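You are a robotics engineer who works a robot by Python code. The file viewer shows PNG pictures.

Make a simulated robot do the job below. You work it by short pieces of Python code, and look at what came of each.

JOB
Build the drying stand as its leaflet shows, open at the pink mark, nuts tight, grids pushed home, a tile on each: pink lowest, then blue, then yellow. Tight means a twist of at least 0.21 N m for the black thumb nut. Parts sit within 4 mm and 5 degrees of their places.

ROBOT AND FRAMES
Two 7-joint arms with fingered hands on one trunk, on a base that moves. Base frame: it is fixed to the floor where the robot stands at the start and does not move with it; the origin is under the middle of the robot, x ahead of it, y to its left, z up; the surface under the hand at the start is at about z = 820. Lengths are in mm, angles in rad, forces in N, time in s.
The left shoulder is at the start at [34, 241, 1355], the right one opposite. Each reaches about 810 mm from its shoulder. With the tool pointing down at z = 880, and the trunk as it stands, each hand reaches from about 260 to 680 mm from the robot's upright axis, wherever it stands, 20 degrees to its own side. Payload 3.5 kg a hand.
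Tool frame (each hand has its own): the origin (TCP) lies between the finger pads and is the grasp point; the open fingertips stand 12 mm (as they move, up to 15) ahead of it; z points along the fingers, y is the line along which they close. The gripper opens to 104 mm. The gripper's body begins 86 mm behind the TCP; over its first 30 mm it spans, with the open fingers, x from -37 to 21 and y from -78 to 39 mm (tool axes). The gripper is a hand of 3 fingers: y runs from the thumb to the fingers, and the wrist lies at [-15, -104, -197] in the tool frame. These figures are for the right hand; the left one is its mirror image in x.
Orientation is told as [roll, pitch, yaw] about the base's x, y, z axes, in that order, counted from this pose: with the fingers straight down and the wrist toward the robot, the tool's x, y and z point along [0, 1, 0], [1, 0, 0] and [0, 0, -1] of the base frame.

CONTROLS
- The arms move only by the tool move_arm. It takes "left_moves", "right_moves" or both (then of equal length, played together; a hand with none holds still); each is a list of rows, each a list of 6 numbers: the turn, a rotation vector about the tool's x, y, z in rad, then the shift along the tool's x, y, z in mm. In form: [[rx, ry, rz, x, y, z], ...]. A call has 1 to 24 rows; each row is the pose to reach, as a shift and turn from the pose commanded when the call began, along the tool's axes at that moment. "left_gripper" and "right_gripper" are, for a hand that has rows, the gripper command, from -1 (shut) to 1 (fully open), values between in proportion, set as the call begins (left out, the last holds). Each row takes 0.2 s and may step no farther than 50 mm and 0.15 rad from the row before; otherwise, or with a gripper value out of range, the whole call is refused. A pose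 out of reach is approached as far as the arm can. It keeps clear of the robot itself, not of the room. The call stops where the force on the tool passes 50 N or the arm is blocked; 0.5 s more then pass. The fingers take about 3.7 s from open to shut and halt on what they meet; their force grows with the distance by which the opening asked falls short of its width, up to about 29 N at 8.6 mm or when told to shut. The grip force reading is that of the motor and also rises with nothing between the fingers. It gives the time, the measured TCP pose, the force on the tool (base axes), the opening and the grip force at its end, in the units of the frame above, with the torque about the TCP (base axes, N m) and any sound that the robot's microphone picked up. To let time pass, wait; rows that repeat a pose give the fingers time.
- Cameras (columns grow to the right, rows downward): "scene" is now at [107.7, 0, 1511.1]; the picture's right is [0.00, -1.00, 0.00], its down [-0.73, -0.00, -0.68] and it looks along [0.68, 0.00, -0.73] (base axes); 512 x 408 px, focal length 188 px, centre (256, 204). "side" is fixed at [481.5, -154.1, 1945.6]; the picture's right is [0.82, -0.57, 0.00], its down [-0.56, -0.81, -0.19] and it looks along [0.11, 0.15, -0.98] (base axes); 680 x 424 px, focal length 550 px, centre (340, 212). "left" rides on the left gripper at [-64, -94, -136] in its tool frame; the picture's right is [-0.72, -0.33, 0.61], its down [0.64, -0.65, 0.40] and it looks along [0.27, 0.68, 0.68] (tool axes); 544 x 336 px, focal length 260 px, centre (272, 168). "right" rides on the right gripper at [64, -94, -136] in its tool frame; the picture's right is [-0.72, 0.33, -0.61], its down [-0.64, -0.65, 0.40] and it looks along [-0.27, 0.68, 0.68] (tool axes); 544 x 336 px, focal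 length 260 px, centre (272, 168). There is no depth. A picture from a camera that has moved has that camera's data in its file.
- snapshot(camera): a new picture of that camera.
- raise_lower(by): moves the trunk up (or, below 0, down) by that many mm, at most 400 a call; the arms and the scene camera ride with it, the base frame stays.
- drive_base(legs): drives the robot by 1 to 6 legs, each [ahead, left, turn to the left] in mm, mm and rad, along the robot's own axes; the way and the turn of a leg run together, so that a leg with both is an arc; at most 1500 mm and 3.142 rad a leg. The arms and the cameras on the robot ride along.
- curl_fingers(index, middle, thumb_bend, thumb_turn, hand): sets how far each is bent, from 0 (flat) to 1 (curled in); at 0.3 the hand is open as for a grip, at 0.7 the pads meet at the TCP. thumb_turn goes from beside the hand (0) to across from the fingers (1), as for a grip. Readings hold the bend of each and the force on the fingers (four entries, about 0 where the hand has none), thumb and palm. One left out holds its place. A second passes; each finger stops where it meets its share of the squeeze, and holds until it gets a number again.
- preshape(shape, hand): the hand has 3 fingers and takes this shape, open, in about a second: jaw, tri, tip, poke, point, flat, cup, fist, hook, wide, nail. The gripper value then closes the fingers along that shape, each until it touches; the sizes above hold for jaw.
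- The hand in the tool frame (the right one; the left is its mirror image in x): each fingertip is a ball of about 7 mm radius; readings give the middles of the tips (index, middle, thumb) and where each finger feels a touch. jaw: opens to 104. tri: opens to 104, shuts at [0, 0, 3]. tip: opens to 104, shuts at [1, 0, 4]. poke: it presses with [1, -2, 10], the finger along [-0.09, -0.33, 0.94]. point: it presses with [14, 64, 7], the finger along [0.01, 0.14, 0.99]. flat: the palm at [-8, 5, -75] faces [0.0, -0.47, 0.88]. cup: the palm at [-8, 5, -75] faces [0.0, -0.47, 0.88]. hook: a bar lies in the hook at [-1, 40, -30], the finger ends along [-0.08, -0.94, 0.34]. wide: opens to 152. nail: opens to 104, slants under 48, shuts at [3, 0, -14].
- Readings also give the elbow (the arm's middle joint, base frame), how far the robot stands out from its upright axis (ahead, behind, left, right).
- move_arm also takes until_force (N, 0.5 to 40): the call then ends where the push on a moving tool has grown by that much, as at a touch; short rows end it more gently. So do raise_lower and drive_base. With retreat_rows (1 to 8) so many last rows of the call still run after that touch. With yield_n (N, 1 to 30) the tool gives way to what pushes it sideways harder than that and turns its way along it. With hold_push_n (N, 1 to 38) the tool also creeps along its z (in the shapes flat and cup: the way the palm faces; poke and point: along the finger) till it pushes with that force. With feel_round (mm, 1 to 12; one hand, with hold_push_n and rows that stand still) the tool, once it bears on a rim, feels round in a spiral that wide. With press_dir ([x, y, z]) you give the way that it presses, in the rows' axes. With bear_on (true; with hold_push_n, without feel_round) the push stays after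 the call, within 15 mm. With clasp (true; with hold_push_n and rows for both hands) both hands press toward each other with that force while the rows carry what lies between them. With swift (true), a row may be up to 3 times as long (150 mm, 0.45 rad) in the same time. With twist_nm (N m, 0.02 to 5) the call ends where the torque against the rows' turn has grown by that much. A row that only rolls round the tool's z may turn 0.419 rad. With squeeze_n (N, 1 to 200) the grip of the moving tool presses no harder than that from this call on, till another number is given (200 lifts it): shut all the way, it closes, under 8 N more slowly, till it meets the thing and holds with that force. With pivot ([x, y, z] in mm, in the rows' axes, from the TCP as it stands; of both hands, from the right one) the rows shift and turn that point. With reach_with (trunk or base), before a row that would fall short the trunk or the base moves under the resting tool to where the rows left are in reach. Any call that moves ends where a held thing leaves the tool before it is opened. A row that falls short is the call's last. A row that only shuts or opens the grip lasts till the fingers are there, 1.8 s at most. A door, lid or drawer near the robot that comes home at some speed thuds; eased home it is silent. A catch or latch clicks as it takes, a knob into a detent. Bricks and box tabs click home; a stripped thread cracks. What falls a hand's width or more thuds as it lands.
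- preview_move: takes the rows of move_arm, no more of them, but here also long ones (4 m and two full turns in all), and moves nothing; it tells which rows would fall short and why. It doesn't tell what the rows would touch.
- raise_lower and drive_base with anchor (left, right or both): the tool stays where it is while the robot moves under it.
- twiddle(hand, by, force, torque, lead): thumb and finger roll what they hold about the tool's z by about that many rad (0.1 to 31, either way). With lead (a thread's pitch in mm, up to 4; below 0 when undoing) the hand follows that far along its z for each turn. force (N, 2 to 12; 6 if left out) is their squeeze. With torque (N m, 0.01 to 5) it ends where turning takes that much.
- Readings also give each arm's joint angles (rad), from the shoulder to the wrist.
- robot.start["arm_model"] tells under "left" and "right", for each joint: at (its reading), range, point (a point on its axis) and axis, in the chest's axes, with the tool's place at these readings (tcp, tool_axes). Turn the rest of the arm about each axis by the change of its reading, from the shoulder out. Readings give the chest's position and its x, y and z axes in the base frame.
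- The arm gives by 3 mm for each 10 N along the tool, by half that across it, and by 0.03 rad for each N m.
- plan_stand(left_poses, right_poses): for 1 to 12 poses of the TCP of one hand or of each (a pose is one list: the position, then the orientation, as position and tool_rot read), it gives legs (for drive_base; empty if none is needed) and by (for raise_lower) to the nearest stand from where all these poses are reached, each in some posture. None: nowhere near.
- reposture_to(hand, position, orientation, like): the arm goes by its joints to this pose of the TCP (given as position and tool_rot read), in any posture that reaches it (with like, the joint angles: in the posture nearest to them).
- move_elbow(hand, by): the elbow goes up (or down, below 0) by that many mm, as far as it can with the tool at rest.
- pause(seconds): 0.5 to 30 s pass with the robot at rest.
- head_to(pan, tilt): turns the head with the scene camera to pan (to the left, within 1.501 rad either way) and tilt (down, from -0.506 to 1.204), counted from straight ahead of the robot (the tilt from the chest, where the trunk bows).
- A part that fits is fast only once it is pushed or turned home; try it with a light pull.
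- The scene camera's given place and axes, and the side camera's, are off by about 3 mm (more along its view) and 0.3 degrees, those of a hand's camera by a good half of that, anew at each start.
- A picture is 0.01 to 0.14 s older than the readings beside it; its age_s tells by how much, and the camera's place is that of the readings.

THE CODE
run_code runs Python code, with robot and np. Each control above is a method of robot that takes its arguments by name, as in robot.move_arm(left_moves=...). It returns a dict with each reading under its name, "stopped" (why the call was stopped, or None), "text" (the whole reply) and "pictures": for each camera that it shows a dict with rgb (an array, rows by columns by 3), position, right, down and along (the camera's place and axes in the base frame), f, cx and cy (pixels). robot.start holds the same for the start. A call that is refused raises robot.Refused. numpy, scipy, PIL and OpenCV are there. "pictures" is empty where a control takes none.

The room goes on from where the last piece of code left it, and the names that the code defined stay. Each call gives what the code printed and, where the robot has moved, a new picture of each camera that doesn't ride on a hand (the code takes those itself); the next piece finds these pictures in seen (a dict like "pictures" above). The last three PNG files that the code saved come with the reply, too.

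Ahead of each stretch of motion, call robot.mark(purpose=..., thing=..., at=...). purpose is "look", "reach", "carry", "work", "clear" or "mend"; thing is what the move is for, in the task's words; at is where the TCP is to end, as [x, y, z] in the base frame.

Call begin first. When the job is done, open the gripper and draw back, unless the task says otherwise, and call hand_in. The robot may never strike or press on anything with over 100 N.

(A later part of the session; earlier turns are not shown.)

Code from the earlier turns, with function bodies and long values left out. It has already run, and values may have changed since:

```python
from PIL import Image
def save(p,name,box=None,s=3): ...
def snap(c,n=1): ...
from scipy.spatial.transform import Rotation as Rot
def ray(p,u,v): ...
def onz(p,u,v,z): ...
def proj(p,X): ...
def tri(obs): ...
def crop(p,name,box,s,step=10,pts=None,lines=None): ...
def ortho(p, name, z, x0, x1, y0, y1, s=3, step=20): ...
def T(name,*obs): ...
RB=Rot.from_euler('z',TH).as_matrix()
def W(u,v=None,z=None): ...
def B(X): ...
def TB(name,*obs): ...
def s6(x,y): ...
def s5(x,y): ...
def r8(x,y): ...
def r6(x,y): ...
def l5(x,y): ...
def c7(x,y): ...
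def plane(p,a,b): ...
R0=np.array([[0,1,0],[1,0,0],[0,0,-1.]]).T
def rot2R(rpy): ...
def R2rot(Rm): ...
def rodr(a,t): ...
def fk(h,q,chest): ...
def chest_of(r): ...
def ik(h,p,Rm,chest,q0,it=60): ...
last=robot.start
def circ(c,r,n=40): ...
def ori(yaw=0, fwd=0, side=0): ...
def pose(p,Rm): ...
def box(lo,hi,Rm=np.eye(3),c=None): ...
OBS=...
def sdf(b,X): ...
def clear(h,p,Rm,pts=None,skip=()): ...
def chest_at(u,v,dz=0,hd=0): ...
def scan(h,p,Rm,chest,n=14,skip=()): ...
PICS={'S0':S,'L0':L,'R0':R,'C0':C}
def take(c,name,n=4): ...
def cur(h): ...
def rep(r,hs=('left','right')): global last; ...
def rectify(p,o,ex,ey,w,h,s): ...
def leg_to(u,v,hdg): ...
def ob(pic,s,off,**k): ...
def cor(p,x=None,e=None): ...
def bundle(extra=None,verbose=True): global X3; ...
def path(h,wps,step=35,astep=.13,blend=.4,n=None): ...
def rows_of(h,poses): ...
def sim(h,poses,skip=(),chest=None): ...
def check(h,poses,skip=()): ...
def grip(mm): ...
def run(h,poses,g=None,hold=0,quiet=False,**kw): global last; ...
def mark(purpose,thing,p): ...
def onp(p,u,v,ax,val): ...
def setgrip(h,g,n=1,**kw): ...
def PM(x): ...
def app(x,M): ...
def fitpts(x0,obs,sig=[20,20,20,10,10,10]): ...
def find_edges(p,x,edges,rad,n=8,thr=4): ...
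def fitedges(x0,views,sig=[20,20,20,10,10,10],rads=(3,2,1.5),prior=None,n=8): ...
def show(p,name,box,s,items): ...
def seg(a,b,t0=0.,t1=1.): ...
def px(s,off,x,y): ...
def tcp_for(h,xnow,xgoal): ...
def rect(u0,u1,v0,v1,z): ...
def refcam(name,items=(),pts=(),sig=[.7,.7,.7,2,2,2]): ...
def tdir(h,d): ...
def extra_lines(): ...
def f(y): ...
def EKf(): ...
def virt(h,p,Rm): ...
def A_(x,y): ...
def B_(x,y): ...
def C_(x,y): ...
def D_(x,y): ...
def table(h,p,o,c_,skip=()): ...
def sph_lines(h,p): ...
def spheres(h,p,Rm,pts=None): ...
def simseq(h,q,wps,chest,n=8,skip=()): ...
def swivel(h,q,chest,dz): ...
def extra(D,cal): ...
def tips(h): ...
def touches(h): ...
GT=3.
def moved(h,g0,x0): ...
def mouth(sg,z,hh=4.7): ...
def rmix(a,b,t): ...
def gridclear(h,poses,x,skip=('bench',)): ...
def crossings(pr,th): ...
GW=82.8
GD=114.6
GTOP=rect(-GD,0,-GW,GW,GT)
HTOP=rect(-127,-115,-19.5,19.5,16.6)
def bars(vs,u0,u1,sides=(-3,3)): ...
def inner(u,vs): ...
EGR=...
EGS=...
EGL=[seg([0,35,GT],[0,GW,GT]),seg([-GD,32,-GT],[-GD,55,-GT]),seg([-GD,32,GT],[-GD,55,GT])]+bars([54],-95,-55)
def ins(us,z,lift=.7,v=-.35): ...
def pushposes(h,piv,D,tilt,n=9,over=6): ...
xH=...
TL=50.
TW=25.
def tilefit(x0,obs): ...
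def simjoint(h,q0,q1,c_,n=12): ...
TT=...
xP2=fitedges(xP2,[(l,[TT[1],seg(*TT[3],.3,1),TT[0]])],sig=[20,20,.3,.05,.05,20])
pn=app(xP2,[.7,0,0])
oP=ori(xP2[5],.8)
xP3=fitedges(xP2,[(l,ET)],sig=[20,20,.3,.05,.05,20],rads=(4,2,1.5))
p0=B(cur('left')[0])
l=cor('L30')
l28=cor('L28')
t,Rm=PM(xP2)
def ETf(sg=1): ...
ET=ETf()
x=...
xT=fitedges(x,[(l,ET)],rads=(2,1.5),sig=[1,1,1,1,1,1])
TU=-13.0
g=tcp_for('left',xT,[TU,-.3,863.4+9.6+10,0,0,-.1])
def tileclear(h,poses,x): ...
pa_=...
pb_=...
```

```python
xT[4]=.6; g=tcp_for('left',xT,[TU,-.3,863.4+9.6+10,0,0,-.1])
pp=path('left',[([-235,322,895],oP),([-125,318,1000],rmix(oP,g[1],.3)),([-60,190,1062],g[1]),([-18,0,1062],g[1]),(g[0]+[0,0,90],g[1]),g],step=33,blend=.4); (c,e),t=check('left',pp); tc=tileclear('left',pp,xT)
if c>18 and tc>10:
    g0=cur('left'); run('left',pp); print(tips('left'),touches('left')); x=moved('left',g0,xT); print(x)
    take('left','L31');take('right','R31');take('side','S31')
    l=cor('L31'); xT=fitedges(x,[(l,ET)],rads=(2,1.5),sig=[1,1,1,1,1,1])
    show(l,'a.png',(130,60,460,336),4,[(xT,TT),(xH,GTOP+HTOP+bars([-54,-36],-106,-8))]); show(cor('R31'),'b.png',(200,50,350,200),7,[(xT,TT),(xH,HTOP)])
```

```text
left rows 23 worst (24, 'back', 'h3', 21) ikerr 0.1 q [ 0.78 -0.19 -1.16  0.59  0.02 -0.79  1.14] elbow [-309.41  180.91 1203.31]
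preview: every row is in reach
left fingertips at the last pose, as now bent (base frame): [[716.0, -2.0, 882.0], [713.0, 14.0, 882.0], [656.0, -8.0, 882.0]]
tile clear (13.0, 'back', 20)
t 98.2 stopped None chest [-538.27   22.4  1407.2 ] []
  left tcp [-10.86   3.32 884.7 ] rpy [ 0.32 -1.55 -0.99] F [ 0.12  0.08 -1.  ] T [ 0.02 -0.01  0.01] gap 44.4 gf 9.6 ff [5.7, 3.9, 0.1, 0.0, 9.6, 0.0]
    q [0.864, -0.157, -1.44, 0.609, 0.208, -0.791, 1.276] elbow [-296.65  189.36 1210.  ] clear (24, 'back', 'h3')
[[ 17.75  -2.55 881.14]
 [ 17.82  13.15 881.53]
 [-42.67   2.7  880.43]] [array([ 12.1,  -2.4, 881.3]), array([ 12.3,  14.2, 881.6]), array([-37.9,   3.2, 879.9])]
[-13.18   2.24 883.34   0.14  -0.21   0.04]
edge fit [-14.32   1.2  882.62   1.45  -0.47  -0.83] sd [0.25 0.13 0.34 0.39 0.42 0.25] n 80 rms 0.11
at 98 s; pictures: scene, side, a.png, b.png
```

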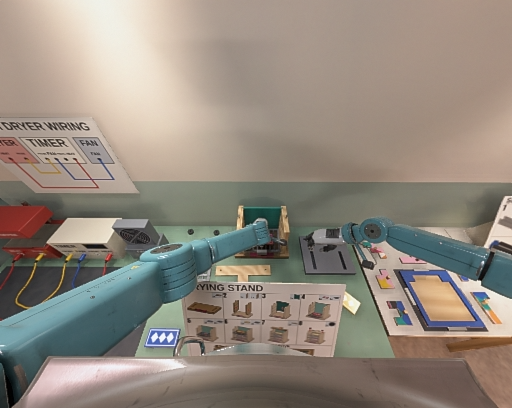

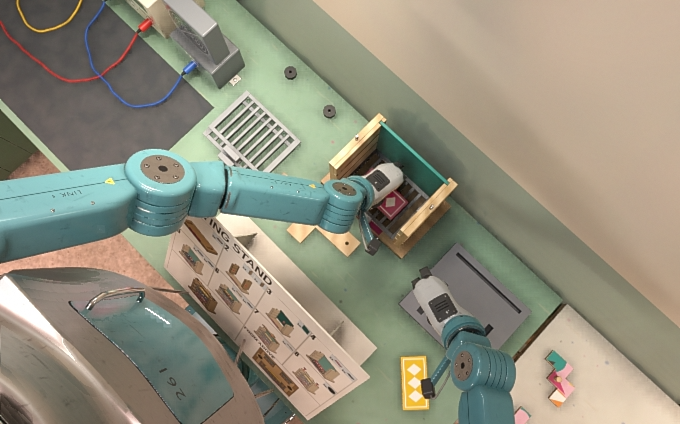

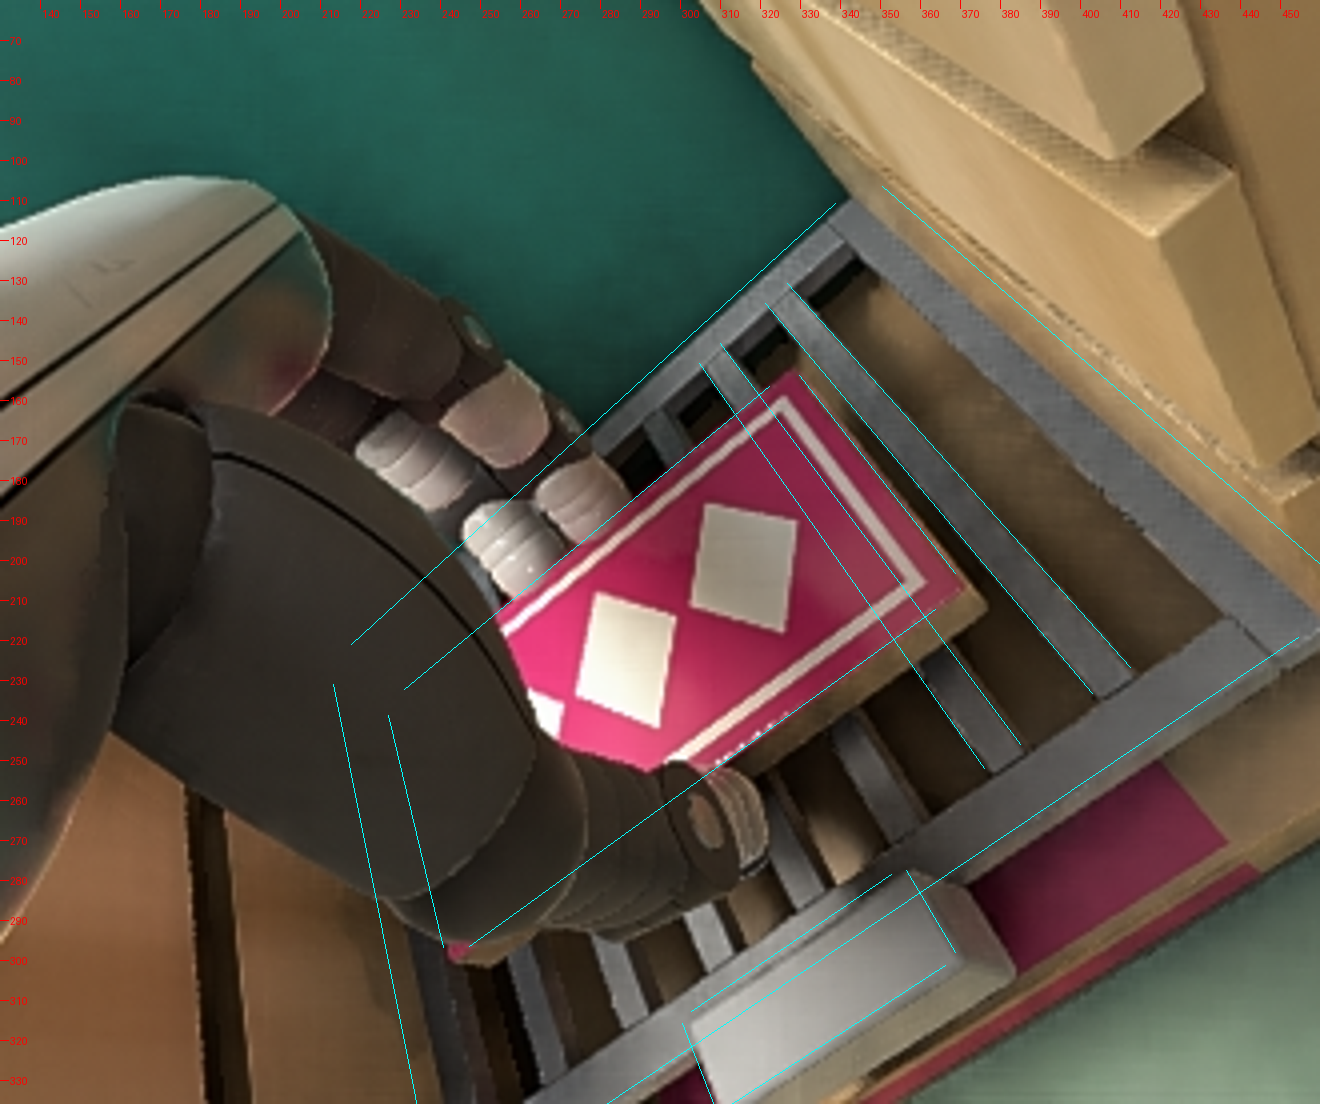

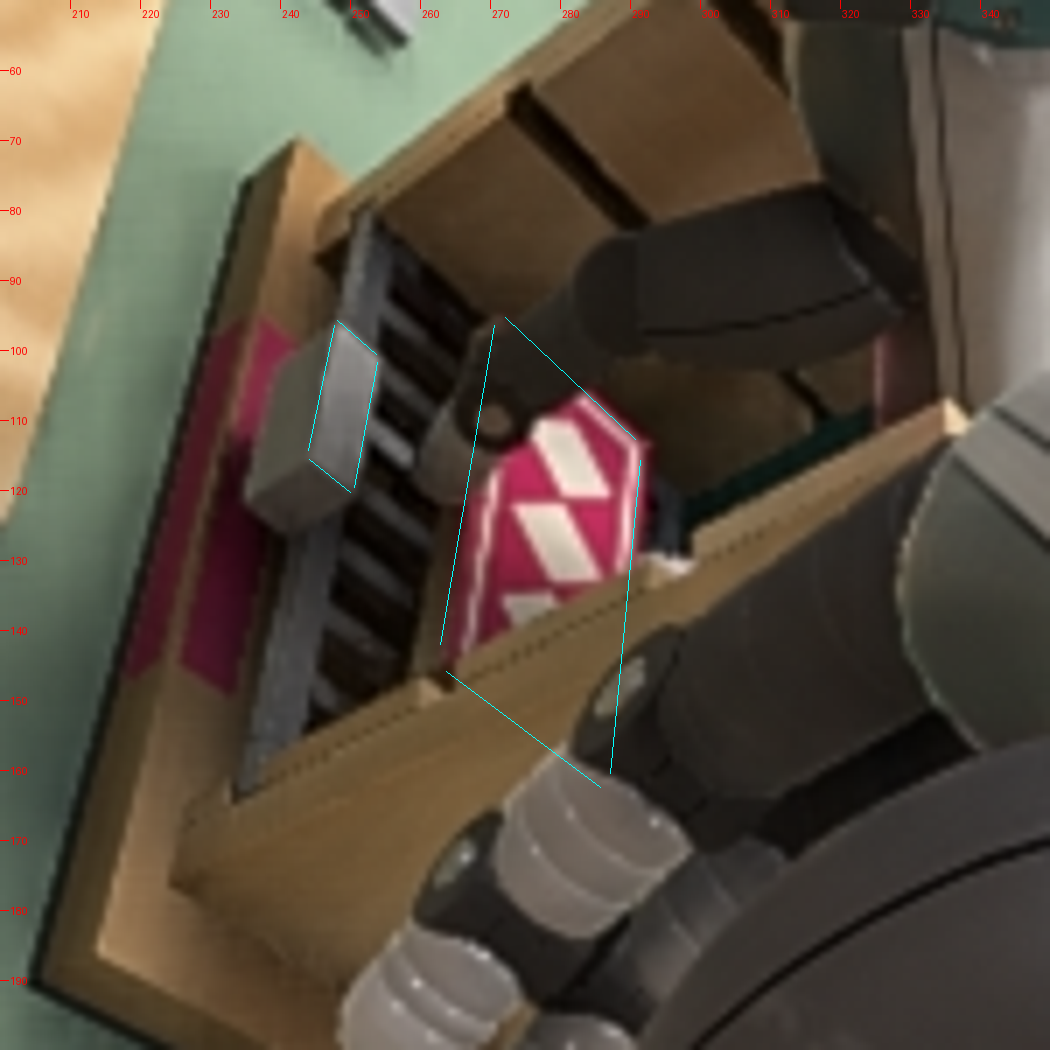

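```python
import inspect
print(OBS.keys() if isinstance(OBS,dict) else OBS)
rep(last,['left','right'])
```

```text
dict_keys(['leaflet', 'gusL', 'gusR', 'gusL2', 'gusR2', 'wall', 'bench', 'fan', 'rack', 'base', 'sideA', 'sideB', 'back', 'fanfoot', 'studA', 'studB', 'grids', 'grid1'])
t 98.2 stopped None chest [-538.27   22.4  1407.2 ] []
  left tcp [-10.86   3.32 884.7 ] rpy [ 0.32 -1.55 -0.99] F [ 0.12  0.08 -1.  ] T [ 0.02 -0.01  0.01] gap 44.4 gf 9.6 ff [5.7, 3.9, 0.1, 0.0, 9.6, 0.0]
    q [0.864, -0.157, -1.44, 0.609, 0.208, -0.791, 1.276] elbow [-296.65  189.36 1210.  ] clear (24, 'back', 'h3')
  right tcp [-105.83 -194.75  963.9 ] rpy [-0.01 -9.76 71.75] F [ 0.33  0.14 -0.3 ] T [-0.   -0.01 -0.01] gap 16.3 gf 0.1 ff [0.0, 0.0, 0.0, 0.0, 0.0, 0.1]
    q [0.824, 0.934, -1.339, 1.592, 1.552, -0.555, -0.918] elbow [-368.59 -441.32 1268.3 ] clear (65, 'leaflet', 'cam')
at 98 s; pictures: none, as the robot has not moved
```

```python
print(xT)
take('right','r32'); take('left','l32'); take('side','s32')
show(cor('r32'),'a.png',(0,0,544,336),2,[(xT,ET)])
show(cor('l32'),'b.png',(0,0,544,336),2,[(xT,ET)])
```

```text
[-14.32   1.2  882.62   1.45  -0.47  -0.83]
at 98 s; pictures: a.png, b.png
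```

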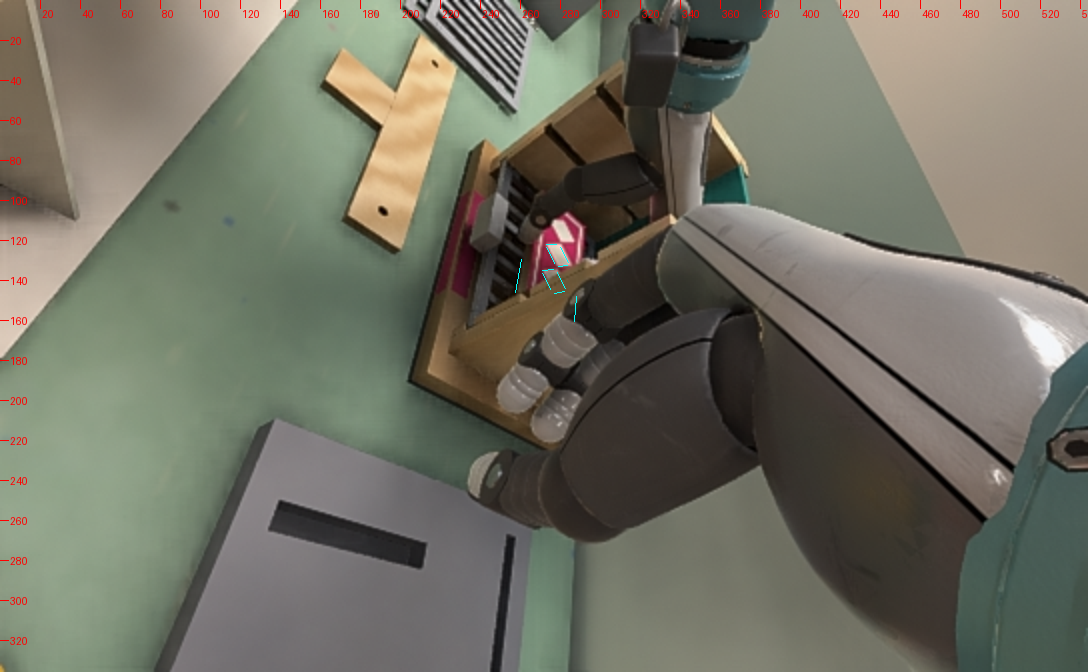

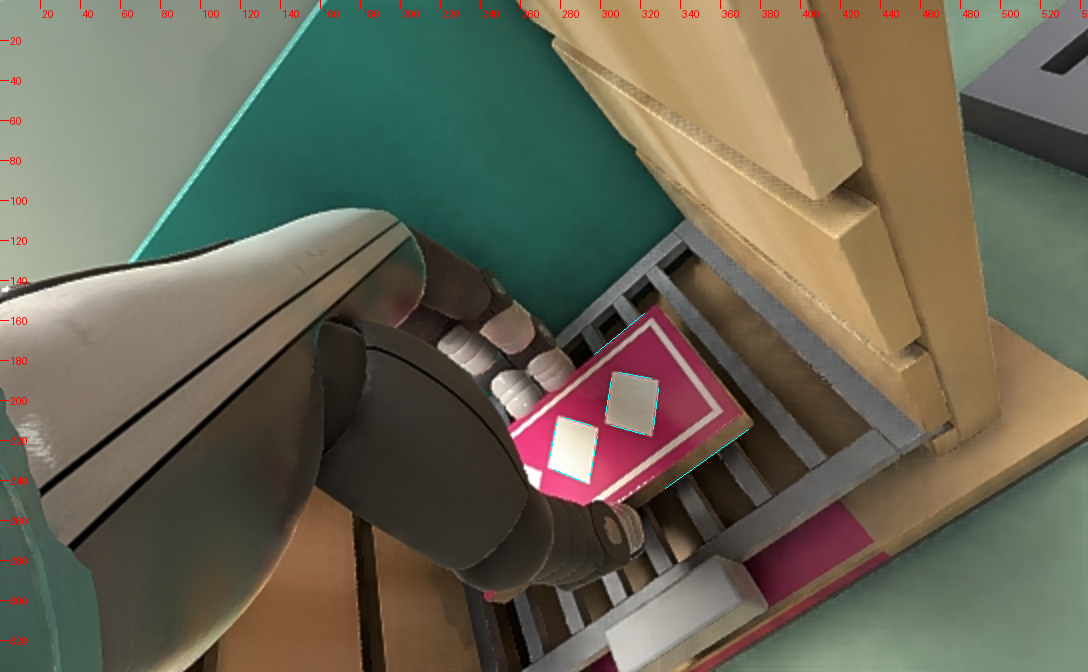

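```python
print(list(PICS.keys()))
import os
print([f for f in os.listdir('.') if f.endswith('.png')], os.getcwd())
p=take('scene','c32',8)
crop(p,'a.png',(0,0,512,408),2,20)
print(OBS)
```

```text
['S0', 'L0', 'R0', 'C0', 'R1', 'L1', 'C1', 'R2', 'L2', 'C2', 'S2', 'R3', 'R4', 'R5', 'R6', 'R7', 'L7', 'S7', 'R8', 'L8', 'R9', 'L9', 'R10', 'L10', 'S10', 'R11', 'L11', 'R12', 'L12', 'R13', 'L13', 'S13', 'C13', 'R14', 'S14', 'C14', 'L14', 'R15', 'L15', 'S15', 'R16', 'L16', 'R17', 'L17', 'R18', 'L18', 'S18', 'C18', 'L19', 'L20', 'L21', 'L22', 'R22', 'S22', 'C22', 'L23', 'R23', 'S23', 'L24', 'R24', 'S24', 'L25', 'R25', 'S25', 'R26', 'S26', 'L26', 'L27', 'L28', 'S28', 'C28', 'L29', 'L30', 'L31', 'R31', 'S31', 'r32', 'l32', 's32']
['a.png', 'c.png', 'b.png'] /workdir/runs/start0
{'leaflet': (array([-347. ,    8. ,  956.5]), array([[ 0.49,  0.01, -0.87],
       [-0.01,  1.  ,  0.01],
       [ 0.87,  0.  ,  0.49]]), array([151., 212.,   2.])), 'gusL': (array([-331.,  132.,  890.]), array([[1., 0., 0.],
       [0., 1., 0.],
       [0., 0., 1.]]), array([69.,  4., 70.])), 'gusR': (array([-331., -120.,  890.]), array([[1., 0., 0.],
       [0., 1., 0.],
       [0., 0., 1.]]), array([69.,  4., 70.])), 'gusL2': (array([-320.,  132.,  850.]), array([[1., 0., 0.],
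       [0., 1., 0.],
       [0., 0., 1.]]), array([80.,  4., 30.])), 'gusR2': (array([-320., -120.,  850.]), array([[1., 0., 0.],
       [0., 1., 0.],
       [0., 0., 1.]]), array([80.,  4., 30.])), 'wall': (array([ 200.5,    0. , 1250. ]), array([[1., 0., 0.],
       [0., 1., 0.],
       [0., 0., 1.]]), array([  99.5, 2000. , 1250. ])), 'bench': (array([-170.,    0.,  800.]), array([[1., 0., 0.],
       [0., 1., 0.],
       [0., 0., 1.]]), array([ 270., 1500.,   20.])), 'fan': (array([-38.69, 480.76, 920.67]), array([[1., 0., 0.],
       [0., 1., 0.],
       [0., 0., 1.]]), array([ 20.28,  59.24, 100.67])), 'rack': (array([ -58.5, -273.5,  829.5]), array([[1., 0., 0.],
       [0., 1., 0.],
       [0., 0., 1.]]), array([ 86.5, 101.5,   9.5])), 'base': (array([  0.,   0., 830.]), array([[1., 0., 0.],
       [0., 1., 0.],
       [0., 0., 1.]]), array([ 75., 115.,  10.])), 'sideA': (array([  1.  ,  86.5 , 922.25]), array([[1., 0., 0.],
       [0., 1., 0.],
       [0., 0., 1.]]), array([65.5 , 10.  , 79.25])), 'sideB': (array([  1.  , -86.5 , 922.25]), array([[1., 0., 0.],
       [0., 1., 0.],
       [0., 0., 1.]]), array([65.5 , 10.  , 79.25])), 'back': (array([ 55.,   0., 922.]), array([[1., 0., 0.],
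       [0., 1., 0.],
       [0., 0., 1.]]), array([ 3., 84., 79.])), 'fanfoot': (array([-40.5, 481. , 857.5]), array([[1., 0., 0.],
       [0., 1., 0.],
       [0., 0., 1.]]), array([37.5, 69. , 37.5])), 'studA': (array([   1.,   90., 1011.]), array([[1., 0., 0.],
       [0., 1., 0.],
       [0., 0., 1.]]), array([ 3.,  3., 11.])), 'studB': (array([   1.,  -90., 1011.]), array([[1., 0., 0.],
       [0., 1., 0.],
       [0., 0., 1.]]), array([ 3.,  3., 11.])), 'grids': (array([-111. ,  288.5,  833.5]), array([[1., 0., 0.],
       [0., 1., 0.],
       [0., 0., 1.]]), array([73. , 83.5, 13.5])), 'grid1': (array([ -5.  ,   0.  , 860.25]), array([[1., 0., 0.],
       [0., 1., 0.],
       [0., 0., 1.]]), array([57.  , 83.  ,  3.25]))}
at 98 s; pictures: a.png
```

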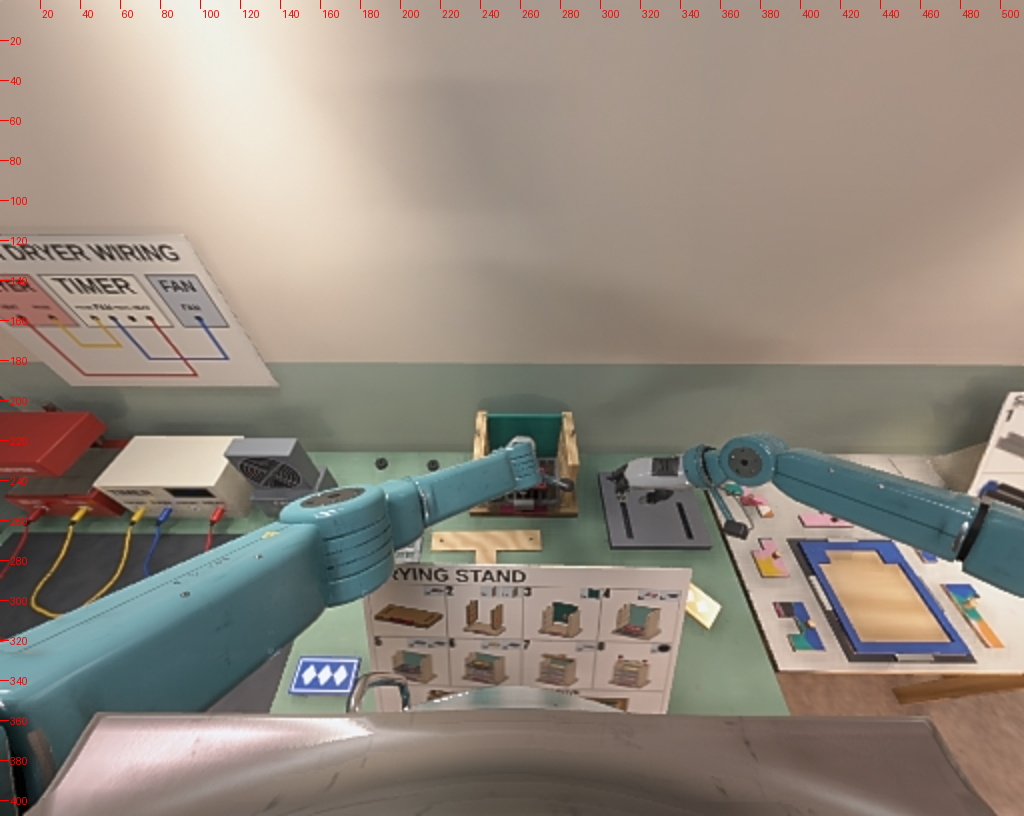

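```python
b=OBS['leaflet']; c_,Rl,hs=b
o=c_+Rl[:,0]*151+Rl[:,1]*212
ims=[]
for k in ['L0','R0','C0','R1','L1','R2','L2','C2']:
    im=rectify(cor(k),o,-Rl[:,1],-Rl[:,0],424,302,1.0); ims.append(im)
Image.fromarray(np.vstack([np.hstack(ims[:4]),np.hstack(ims[4:])])).save('a.png')
```

```text
at 98 s; pictures: a.png
```

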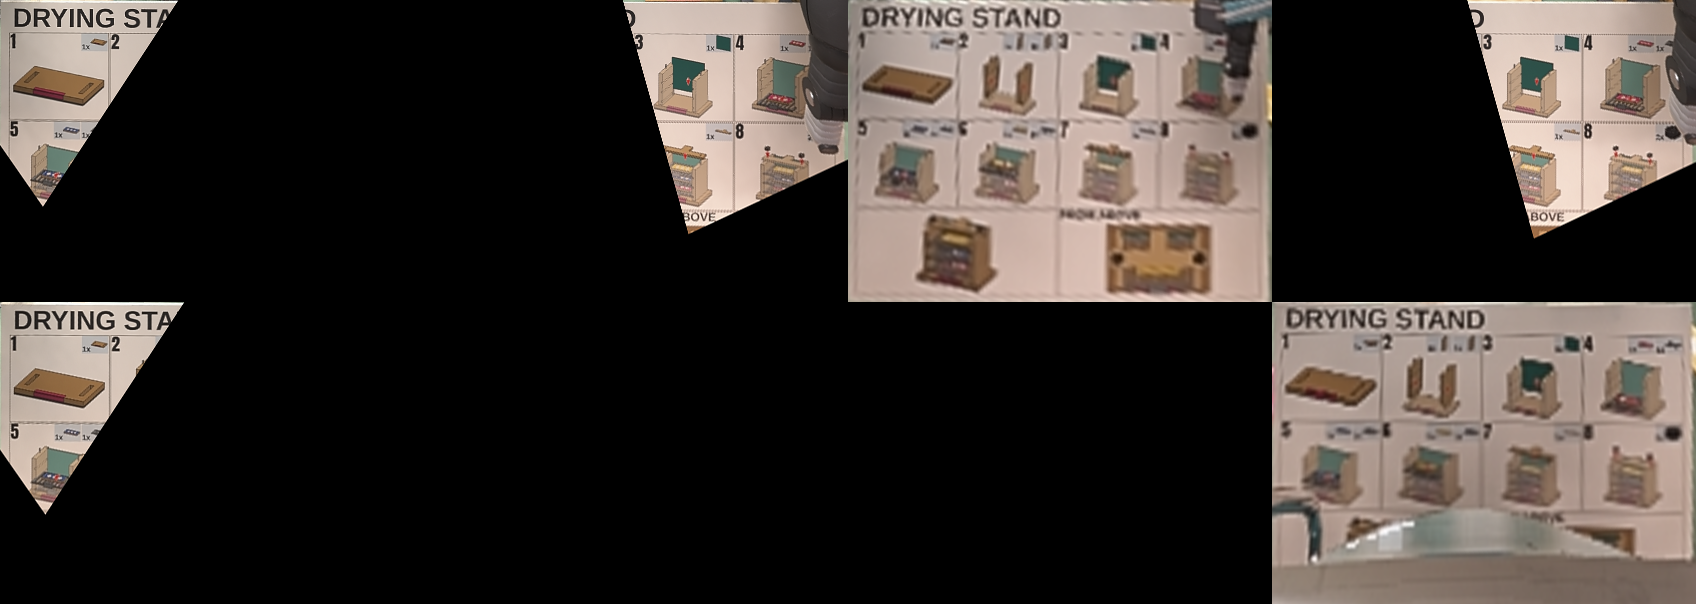

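```python
im=rectify(cor('C0'),o-Rl[:,1]*240-Rl[:,0]*210,-Rl[:,1],-Rl[:,0],140,92,6)
im2=rectify(cor('R0'),o-Rl[:,1]*310-Rl[:,0]*35,-Rl[:,1],-Rl[:,0],100,92,6)
Image.fromarray(np.hstack([im,im2])).save('a.png')
ims=[rectify(cor(k),o,-Rl[:,1],-Rl[:,0],424,302,2.0) for k in ['S0','S2']]
Image.fromarray(np.hstack(ims)).save('b.png')
```

```text
at 98 s; pictures: a.png, b.png
```

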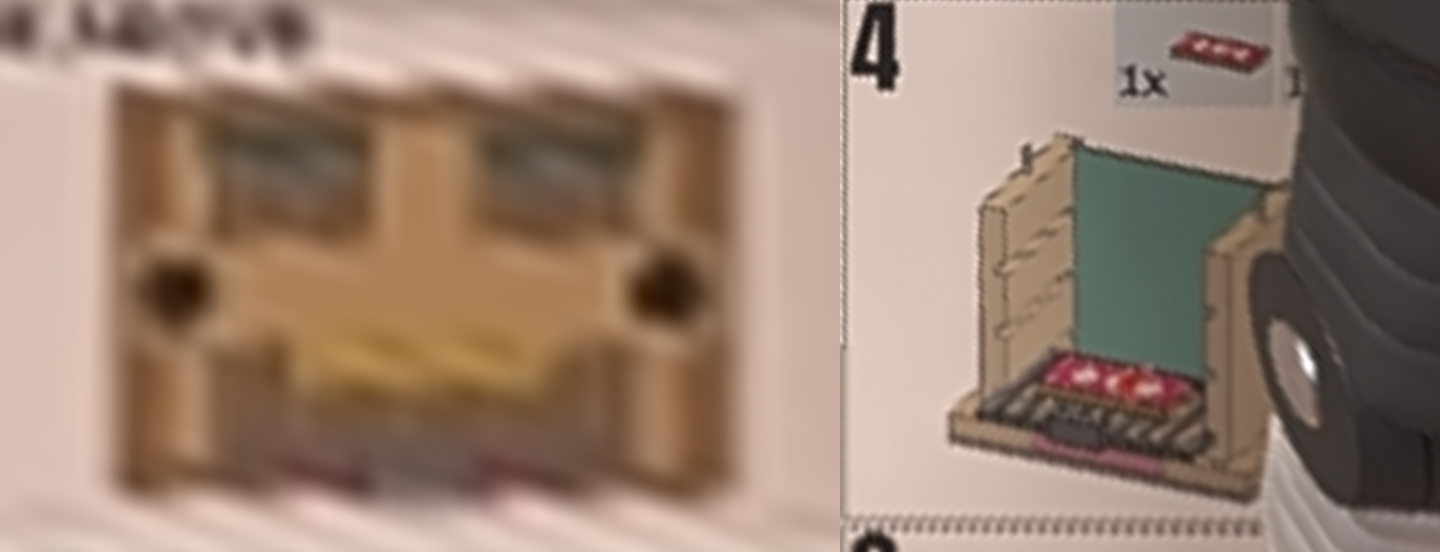

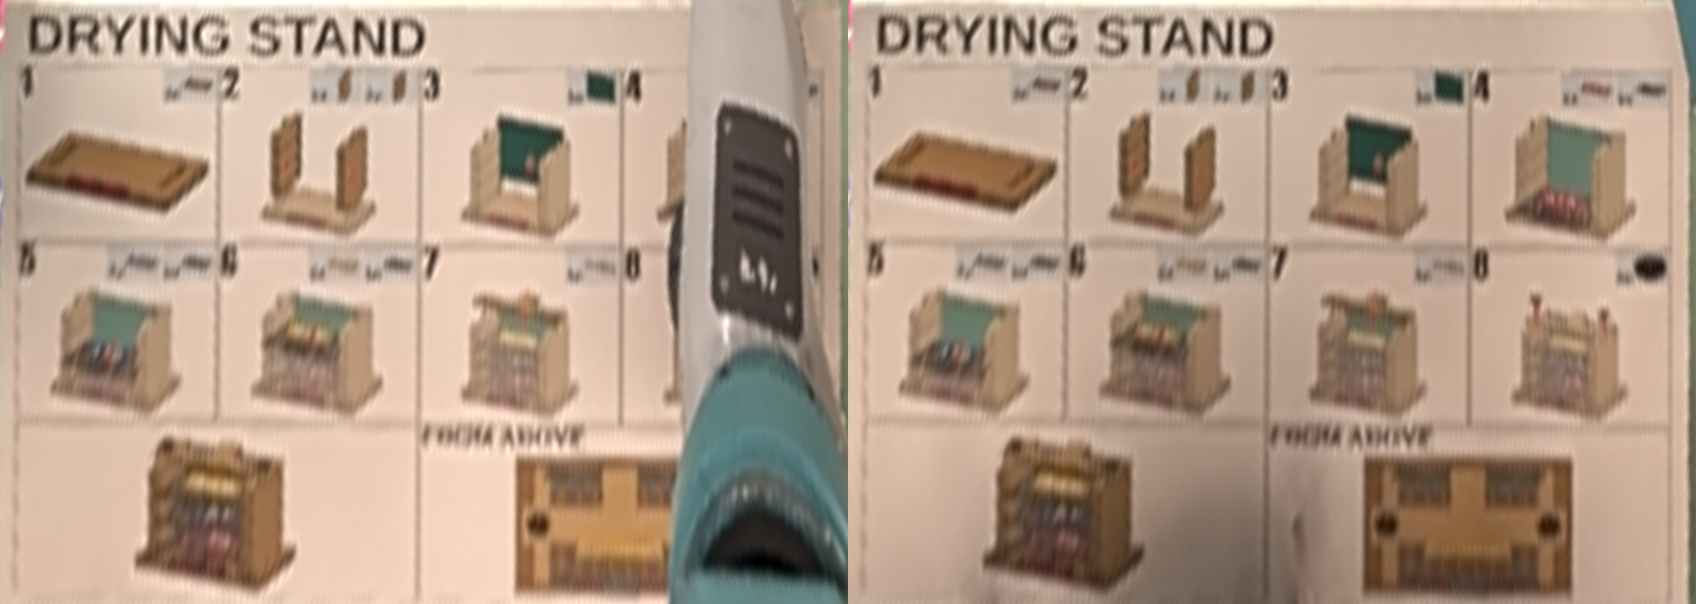

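```python
p,Rm=cur('left'); p=B(p)
Rg=RB@Rot.from_euler('z',0.45,degrees=True).as_matrix()@RB.T@Rm
mark('carry','pink tile',p+[.7,-1.8,-10.5])
poses=[(W(p+d),Rg) for d in ([.7,-1.8,-4],[.7,-1.8,-7],[.7,-1.8,-9],[.7,-1.8,-10.5],[.7,-1.8,-12],[.7,-1.8,-13.5])]
run('left',poses,until_force=2.5)
print(tips('left'),extra_lines())
take('left','L33'); take('right','R33')
x0=np.array(xT)+np.r_[B(cur('left')[0])-p,0,0,.45]
xT2=fitedges(x0,[(cor('L33'),ET)],sig=[20,20,.3,.3,.3,10],prior=[-13,0,873,0,0,0])
show(cor('L33'),'a.png',(200,100,480,336),4,[(xT2,ET)])
```

```text
t 99.9 stopped stopped in row 6 (left hand): the force on the tool changed by as much as was asked; the commanded pose now lies on the row's line, as far along as the tool got chest [-538.47   22.44 1407.1 ] []
  left tcp [ -9.64  -1.3  874.2 ] rpy [ 0.22 -1.43 -0.47] F [0.16 1.29 0.1 ] T [-0.05  0.02  0.02] gap 44.0 gf 10.3 ff [5.8, 4.1, 0.0, 0.1, 10.1, 0.0]
    q [0.86, -0.246, -1.431, 0.422, 0.204, -0.696, 1.267] elbow [-307.17  163.62 1220.6 ] clear (23, 'back', 'h3')
['left_touch: [[-5.9, 23.0, 3.3], [10.6, 23.1, 3.5], [0.0, -26.6, 3.0]]', "left joints allow a turn about the tool's z of: [0.524, 0.0]", "stopped in row 6 (left hand): the force on the tool changed by as much as was asked; the commanded pose now lies on the row's line, as far along as the tool got"]
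[[ 19.02  -6.93 870.59]
 [ 18.94   8.77 870.95]
 [-41.54  -1.02 869.9 ]] None
edge fit [-11.6    0.17 872.62   0.11  -0.01  -0.82] sd [0.22 0.12 0.3  0.27 0.27 0.21] n 72 rms 0.1
at 100 s; pictures: scene, side, a.png
```

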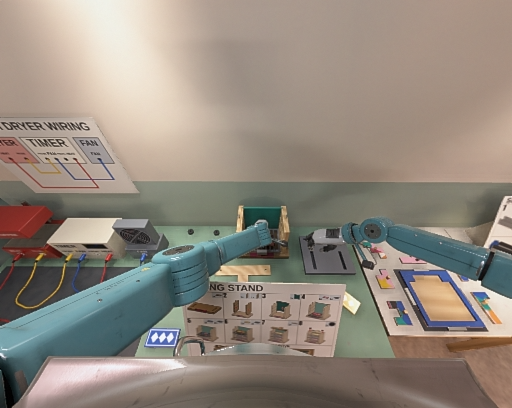

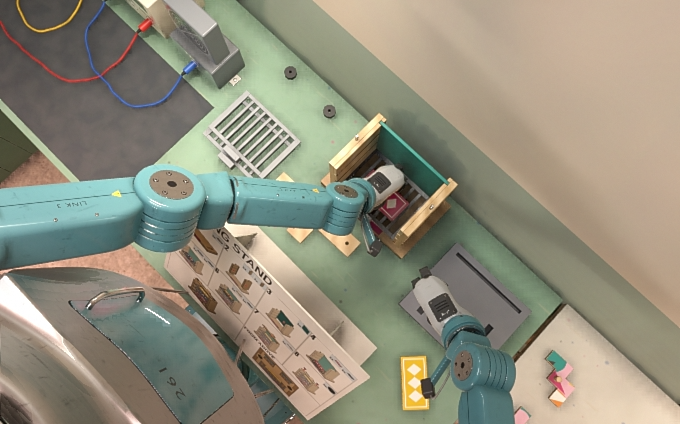

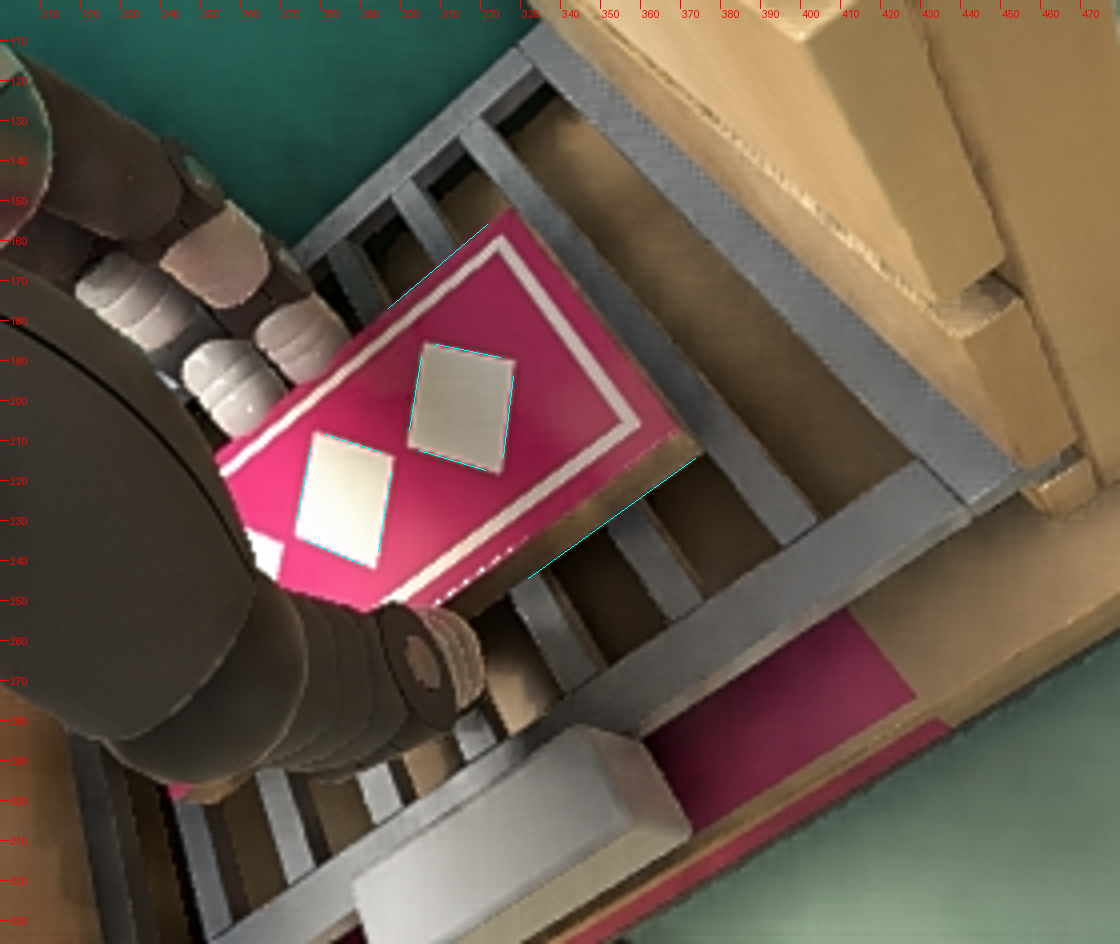

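```python
print(GW,GD,GT); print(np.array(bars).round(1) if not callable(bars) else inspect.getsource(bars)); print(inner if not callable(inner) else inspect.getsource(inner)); print(np.array(EGL).round(1)); print(np.array(ET).round(1)); print(xH); print(np.array(EGR).round(1)); print(np.array(EGS).round(1)); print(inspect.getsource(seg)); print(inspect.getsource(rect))
show(cor('L33'),'a.png',(200,100,480,336),4,[(xH,list(GTOP)+list(HTOP)+list(bars)+list(inner))])
```

```text
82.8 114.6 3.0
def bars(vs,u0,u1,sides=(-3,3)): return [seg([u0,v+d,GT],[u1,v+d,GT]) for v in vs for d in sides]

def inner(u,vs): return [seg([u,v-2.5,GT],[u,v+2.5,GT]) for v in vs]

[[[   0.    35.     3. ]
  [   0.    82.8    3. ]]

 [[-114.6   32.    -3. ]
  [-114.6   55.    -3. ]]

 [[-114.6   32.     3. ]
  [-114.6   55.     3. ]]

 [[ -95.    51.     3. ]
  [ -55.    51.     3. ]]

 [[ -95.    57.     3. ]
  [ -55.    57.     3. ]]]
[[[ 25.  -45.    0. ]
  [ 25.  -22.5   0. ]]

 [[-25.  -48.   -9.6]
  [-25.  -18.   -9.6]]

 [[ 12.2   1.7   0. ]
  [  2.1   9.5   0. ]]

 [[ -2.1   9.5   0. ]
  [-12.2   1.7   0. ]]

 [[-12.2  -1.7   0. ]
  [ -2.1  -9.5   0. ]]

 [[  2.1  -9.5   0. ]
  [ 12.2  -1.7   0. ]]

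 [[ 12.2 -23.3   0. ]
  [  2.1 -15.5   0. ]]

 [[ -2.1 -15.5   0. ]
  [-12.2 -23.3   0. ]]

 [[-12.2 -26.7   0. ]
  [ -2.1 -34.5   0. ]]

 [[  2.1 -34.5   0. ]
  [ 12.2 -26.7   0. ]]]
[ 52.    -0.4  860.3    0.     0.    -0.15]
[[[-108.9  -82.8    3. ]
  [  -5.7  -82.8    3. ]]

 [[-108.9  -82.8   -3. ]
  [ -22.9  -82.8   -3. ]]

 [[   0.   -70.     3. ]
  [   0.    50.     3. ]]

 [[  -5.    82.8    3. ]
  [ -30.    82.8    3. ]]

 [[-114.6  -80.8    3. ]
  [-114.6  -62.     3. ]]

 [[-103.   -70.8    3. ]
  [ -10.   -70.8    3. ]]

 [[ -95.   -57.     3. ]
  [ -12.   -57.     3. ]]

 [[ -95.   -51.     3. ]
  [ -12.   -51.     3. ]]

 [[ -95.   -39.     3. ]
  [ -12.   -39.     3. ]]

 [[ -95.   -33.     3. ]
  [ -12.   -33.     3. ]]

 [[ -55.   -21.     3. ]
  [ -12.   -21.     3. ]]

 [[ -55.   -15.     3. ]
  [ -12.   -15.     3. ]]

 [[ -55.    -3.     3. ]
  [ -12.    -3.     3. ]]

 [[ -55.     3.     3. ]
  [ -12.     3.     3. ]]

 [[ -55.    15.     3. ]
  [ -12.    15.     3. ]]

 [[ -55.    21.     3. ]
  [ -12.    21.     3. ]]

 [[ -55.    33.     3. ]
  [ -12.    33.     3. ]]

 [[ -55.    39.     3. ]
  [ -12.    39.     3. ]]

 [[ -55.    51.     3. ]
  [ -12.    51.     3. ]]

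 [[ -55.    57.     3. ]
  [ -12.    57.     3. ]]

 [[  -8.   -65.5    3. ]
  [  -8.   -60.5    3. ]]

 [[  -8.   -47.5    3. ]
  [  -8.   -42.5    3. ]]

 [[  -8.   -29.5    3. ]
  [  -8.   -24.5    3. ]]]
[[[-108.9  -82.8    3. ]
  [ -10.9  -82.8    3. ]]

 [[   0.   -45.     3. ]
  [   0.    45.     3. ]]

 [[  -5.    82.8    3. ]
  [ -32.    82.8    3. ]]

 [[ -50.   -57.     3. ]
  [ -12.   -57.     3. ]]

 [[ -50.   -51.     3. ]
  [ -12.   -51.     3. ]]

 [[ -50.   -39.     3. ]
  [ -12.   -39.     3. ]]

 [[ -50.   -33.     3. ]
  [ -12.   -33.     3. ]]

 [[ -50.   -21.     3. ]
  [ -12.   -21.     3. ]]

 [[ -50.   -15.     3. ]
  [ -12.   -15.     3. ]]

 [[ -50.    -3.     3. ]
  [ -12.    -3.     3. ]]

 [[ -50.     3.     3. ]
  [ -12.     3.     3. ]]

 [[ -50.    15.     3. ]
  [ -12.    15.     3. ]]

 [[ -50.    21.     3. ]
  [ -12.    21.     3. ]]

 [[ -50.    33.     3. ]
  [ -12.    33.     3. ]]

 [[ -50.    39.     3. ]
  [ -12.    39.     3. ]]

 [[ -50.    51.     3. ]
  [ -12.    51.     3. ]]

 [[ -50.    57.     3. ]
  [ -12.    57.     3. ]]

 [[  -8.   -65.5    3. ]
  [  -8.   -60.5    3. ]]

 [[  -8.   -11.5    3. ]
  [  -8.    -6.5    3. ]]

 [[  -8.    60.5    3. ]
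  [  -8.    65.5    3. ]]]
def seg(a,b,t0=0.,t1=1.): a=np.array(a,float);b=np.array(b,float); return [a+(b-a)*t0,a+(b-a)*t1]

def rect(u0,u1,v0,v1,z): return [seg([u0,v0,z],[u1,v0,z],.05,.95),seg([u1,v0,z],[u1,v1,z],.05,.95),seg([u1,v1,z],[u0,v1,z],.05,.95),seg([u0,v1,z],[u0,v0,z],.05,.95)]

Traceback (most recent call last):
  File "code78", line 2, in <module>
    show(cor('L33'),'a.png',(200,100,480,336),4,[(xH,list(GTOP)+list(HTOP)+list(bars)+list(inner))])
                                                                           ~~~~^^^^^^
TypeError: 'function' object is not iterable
at 100 s; pictures: none, as the robot has not moved
```

```python
def EGT(sg=1):
    E=[seg([-10,-70.8,3],[-100,-70.8,3]),seg([-114.6,-68,3],[-114.6,-28,3]),seg([-114.6,-68,-3],[-114.6,-28,-3]),seg([-12,-57,3],[-100,-57,3]),seg([0,-68,3],[0,-25,3]),seg([-12,-51,3],[-28,-51,3]),seg([-12,-39,3],[-25,-39,3]),seg([-12,-33,3],[-25,-33,3])]+inner(-8,[-63,-45])
    return [np.array(e)*[1,sg,1] for e in E]
xg=fitedges(xH,[(cor('L33'),EGT())],sig=[5,5,1,.3,.3,2])
xt=fitedges(xT2,[(cor('L33'),ET)],sig=[20,20,.1,.1,.1,10],prior=[-13,0,xg[2]+12.6,xg[3],xg[4],0])
print('tile in grid frame',PM(xg)[1].T@(xt[:3]-xg[:3])+[52,0,0], xt[5]-xg[5])
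show(cor('L33'),'a.png',(200,100,480,336),4,[(xg,EGT()),(xt,ET)])
```

```text
edge fit [ 51.92   1.42 860.06  -0.11  -0.9   -0.1 ] sd [0.43 0.12 0.4  0.26 0.58 0.12] n 74 rms 0.38
edge fit [-11.55   0.19 872.54  -0.07  -0.82  -1.01] sd [0.13 0.07 0.16 0.11 0.14 0.18] n 80 rms 0.17
tile in grid frame [-11.26  -1.37  13.47] -0.9052399862086645
at 100 s; pictures: a.png
```

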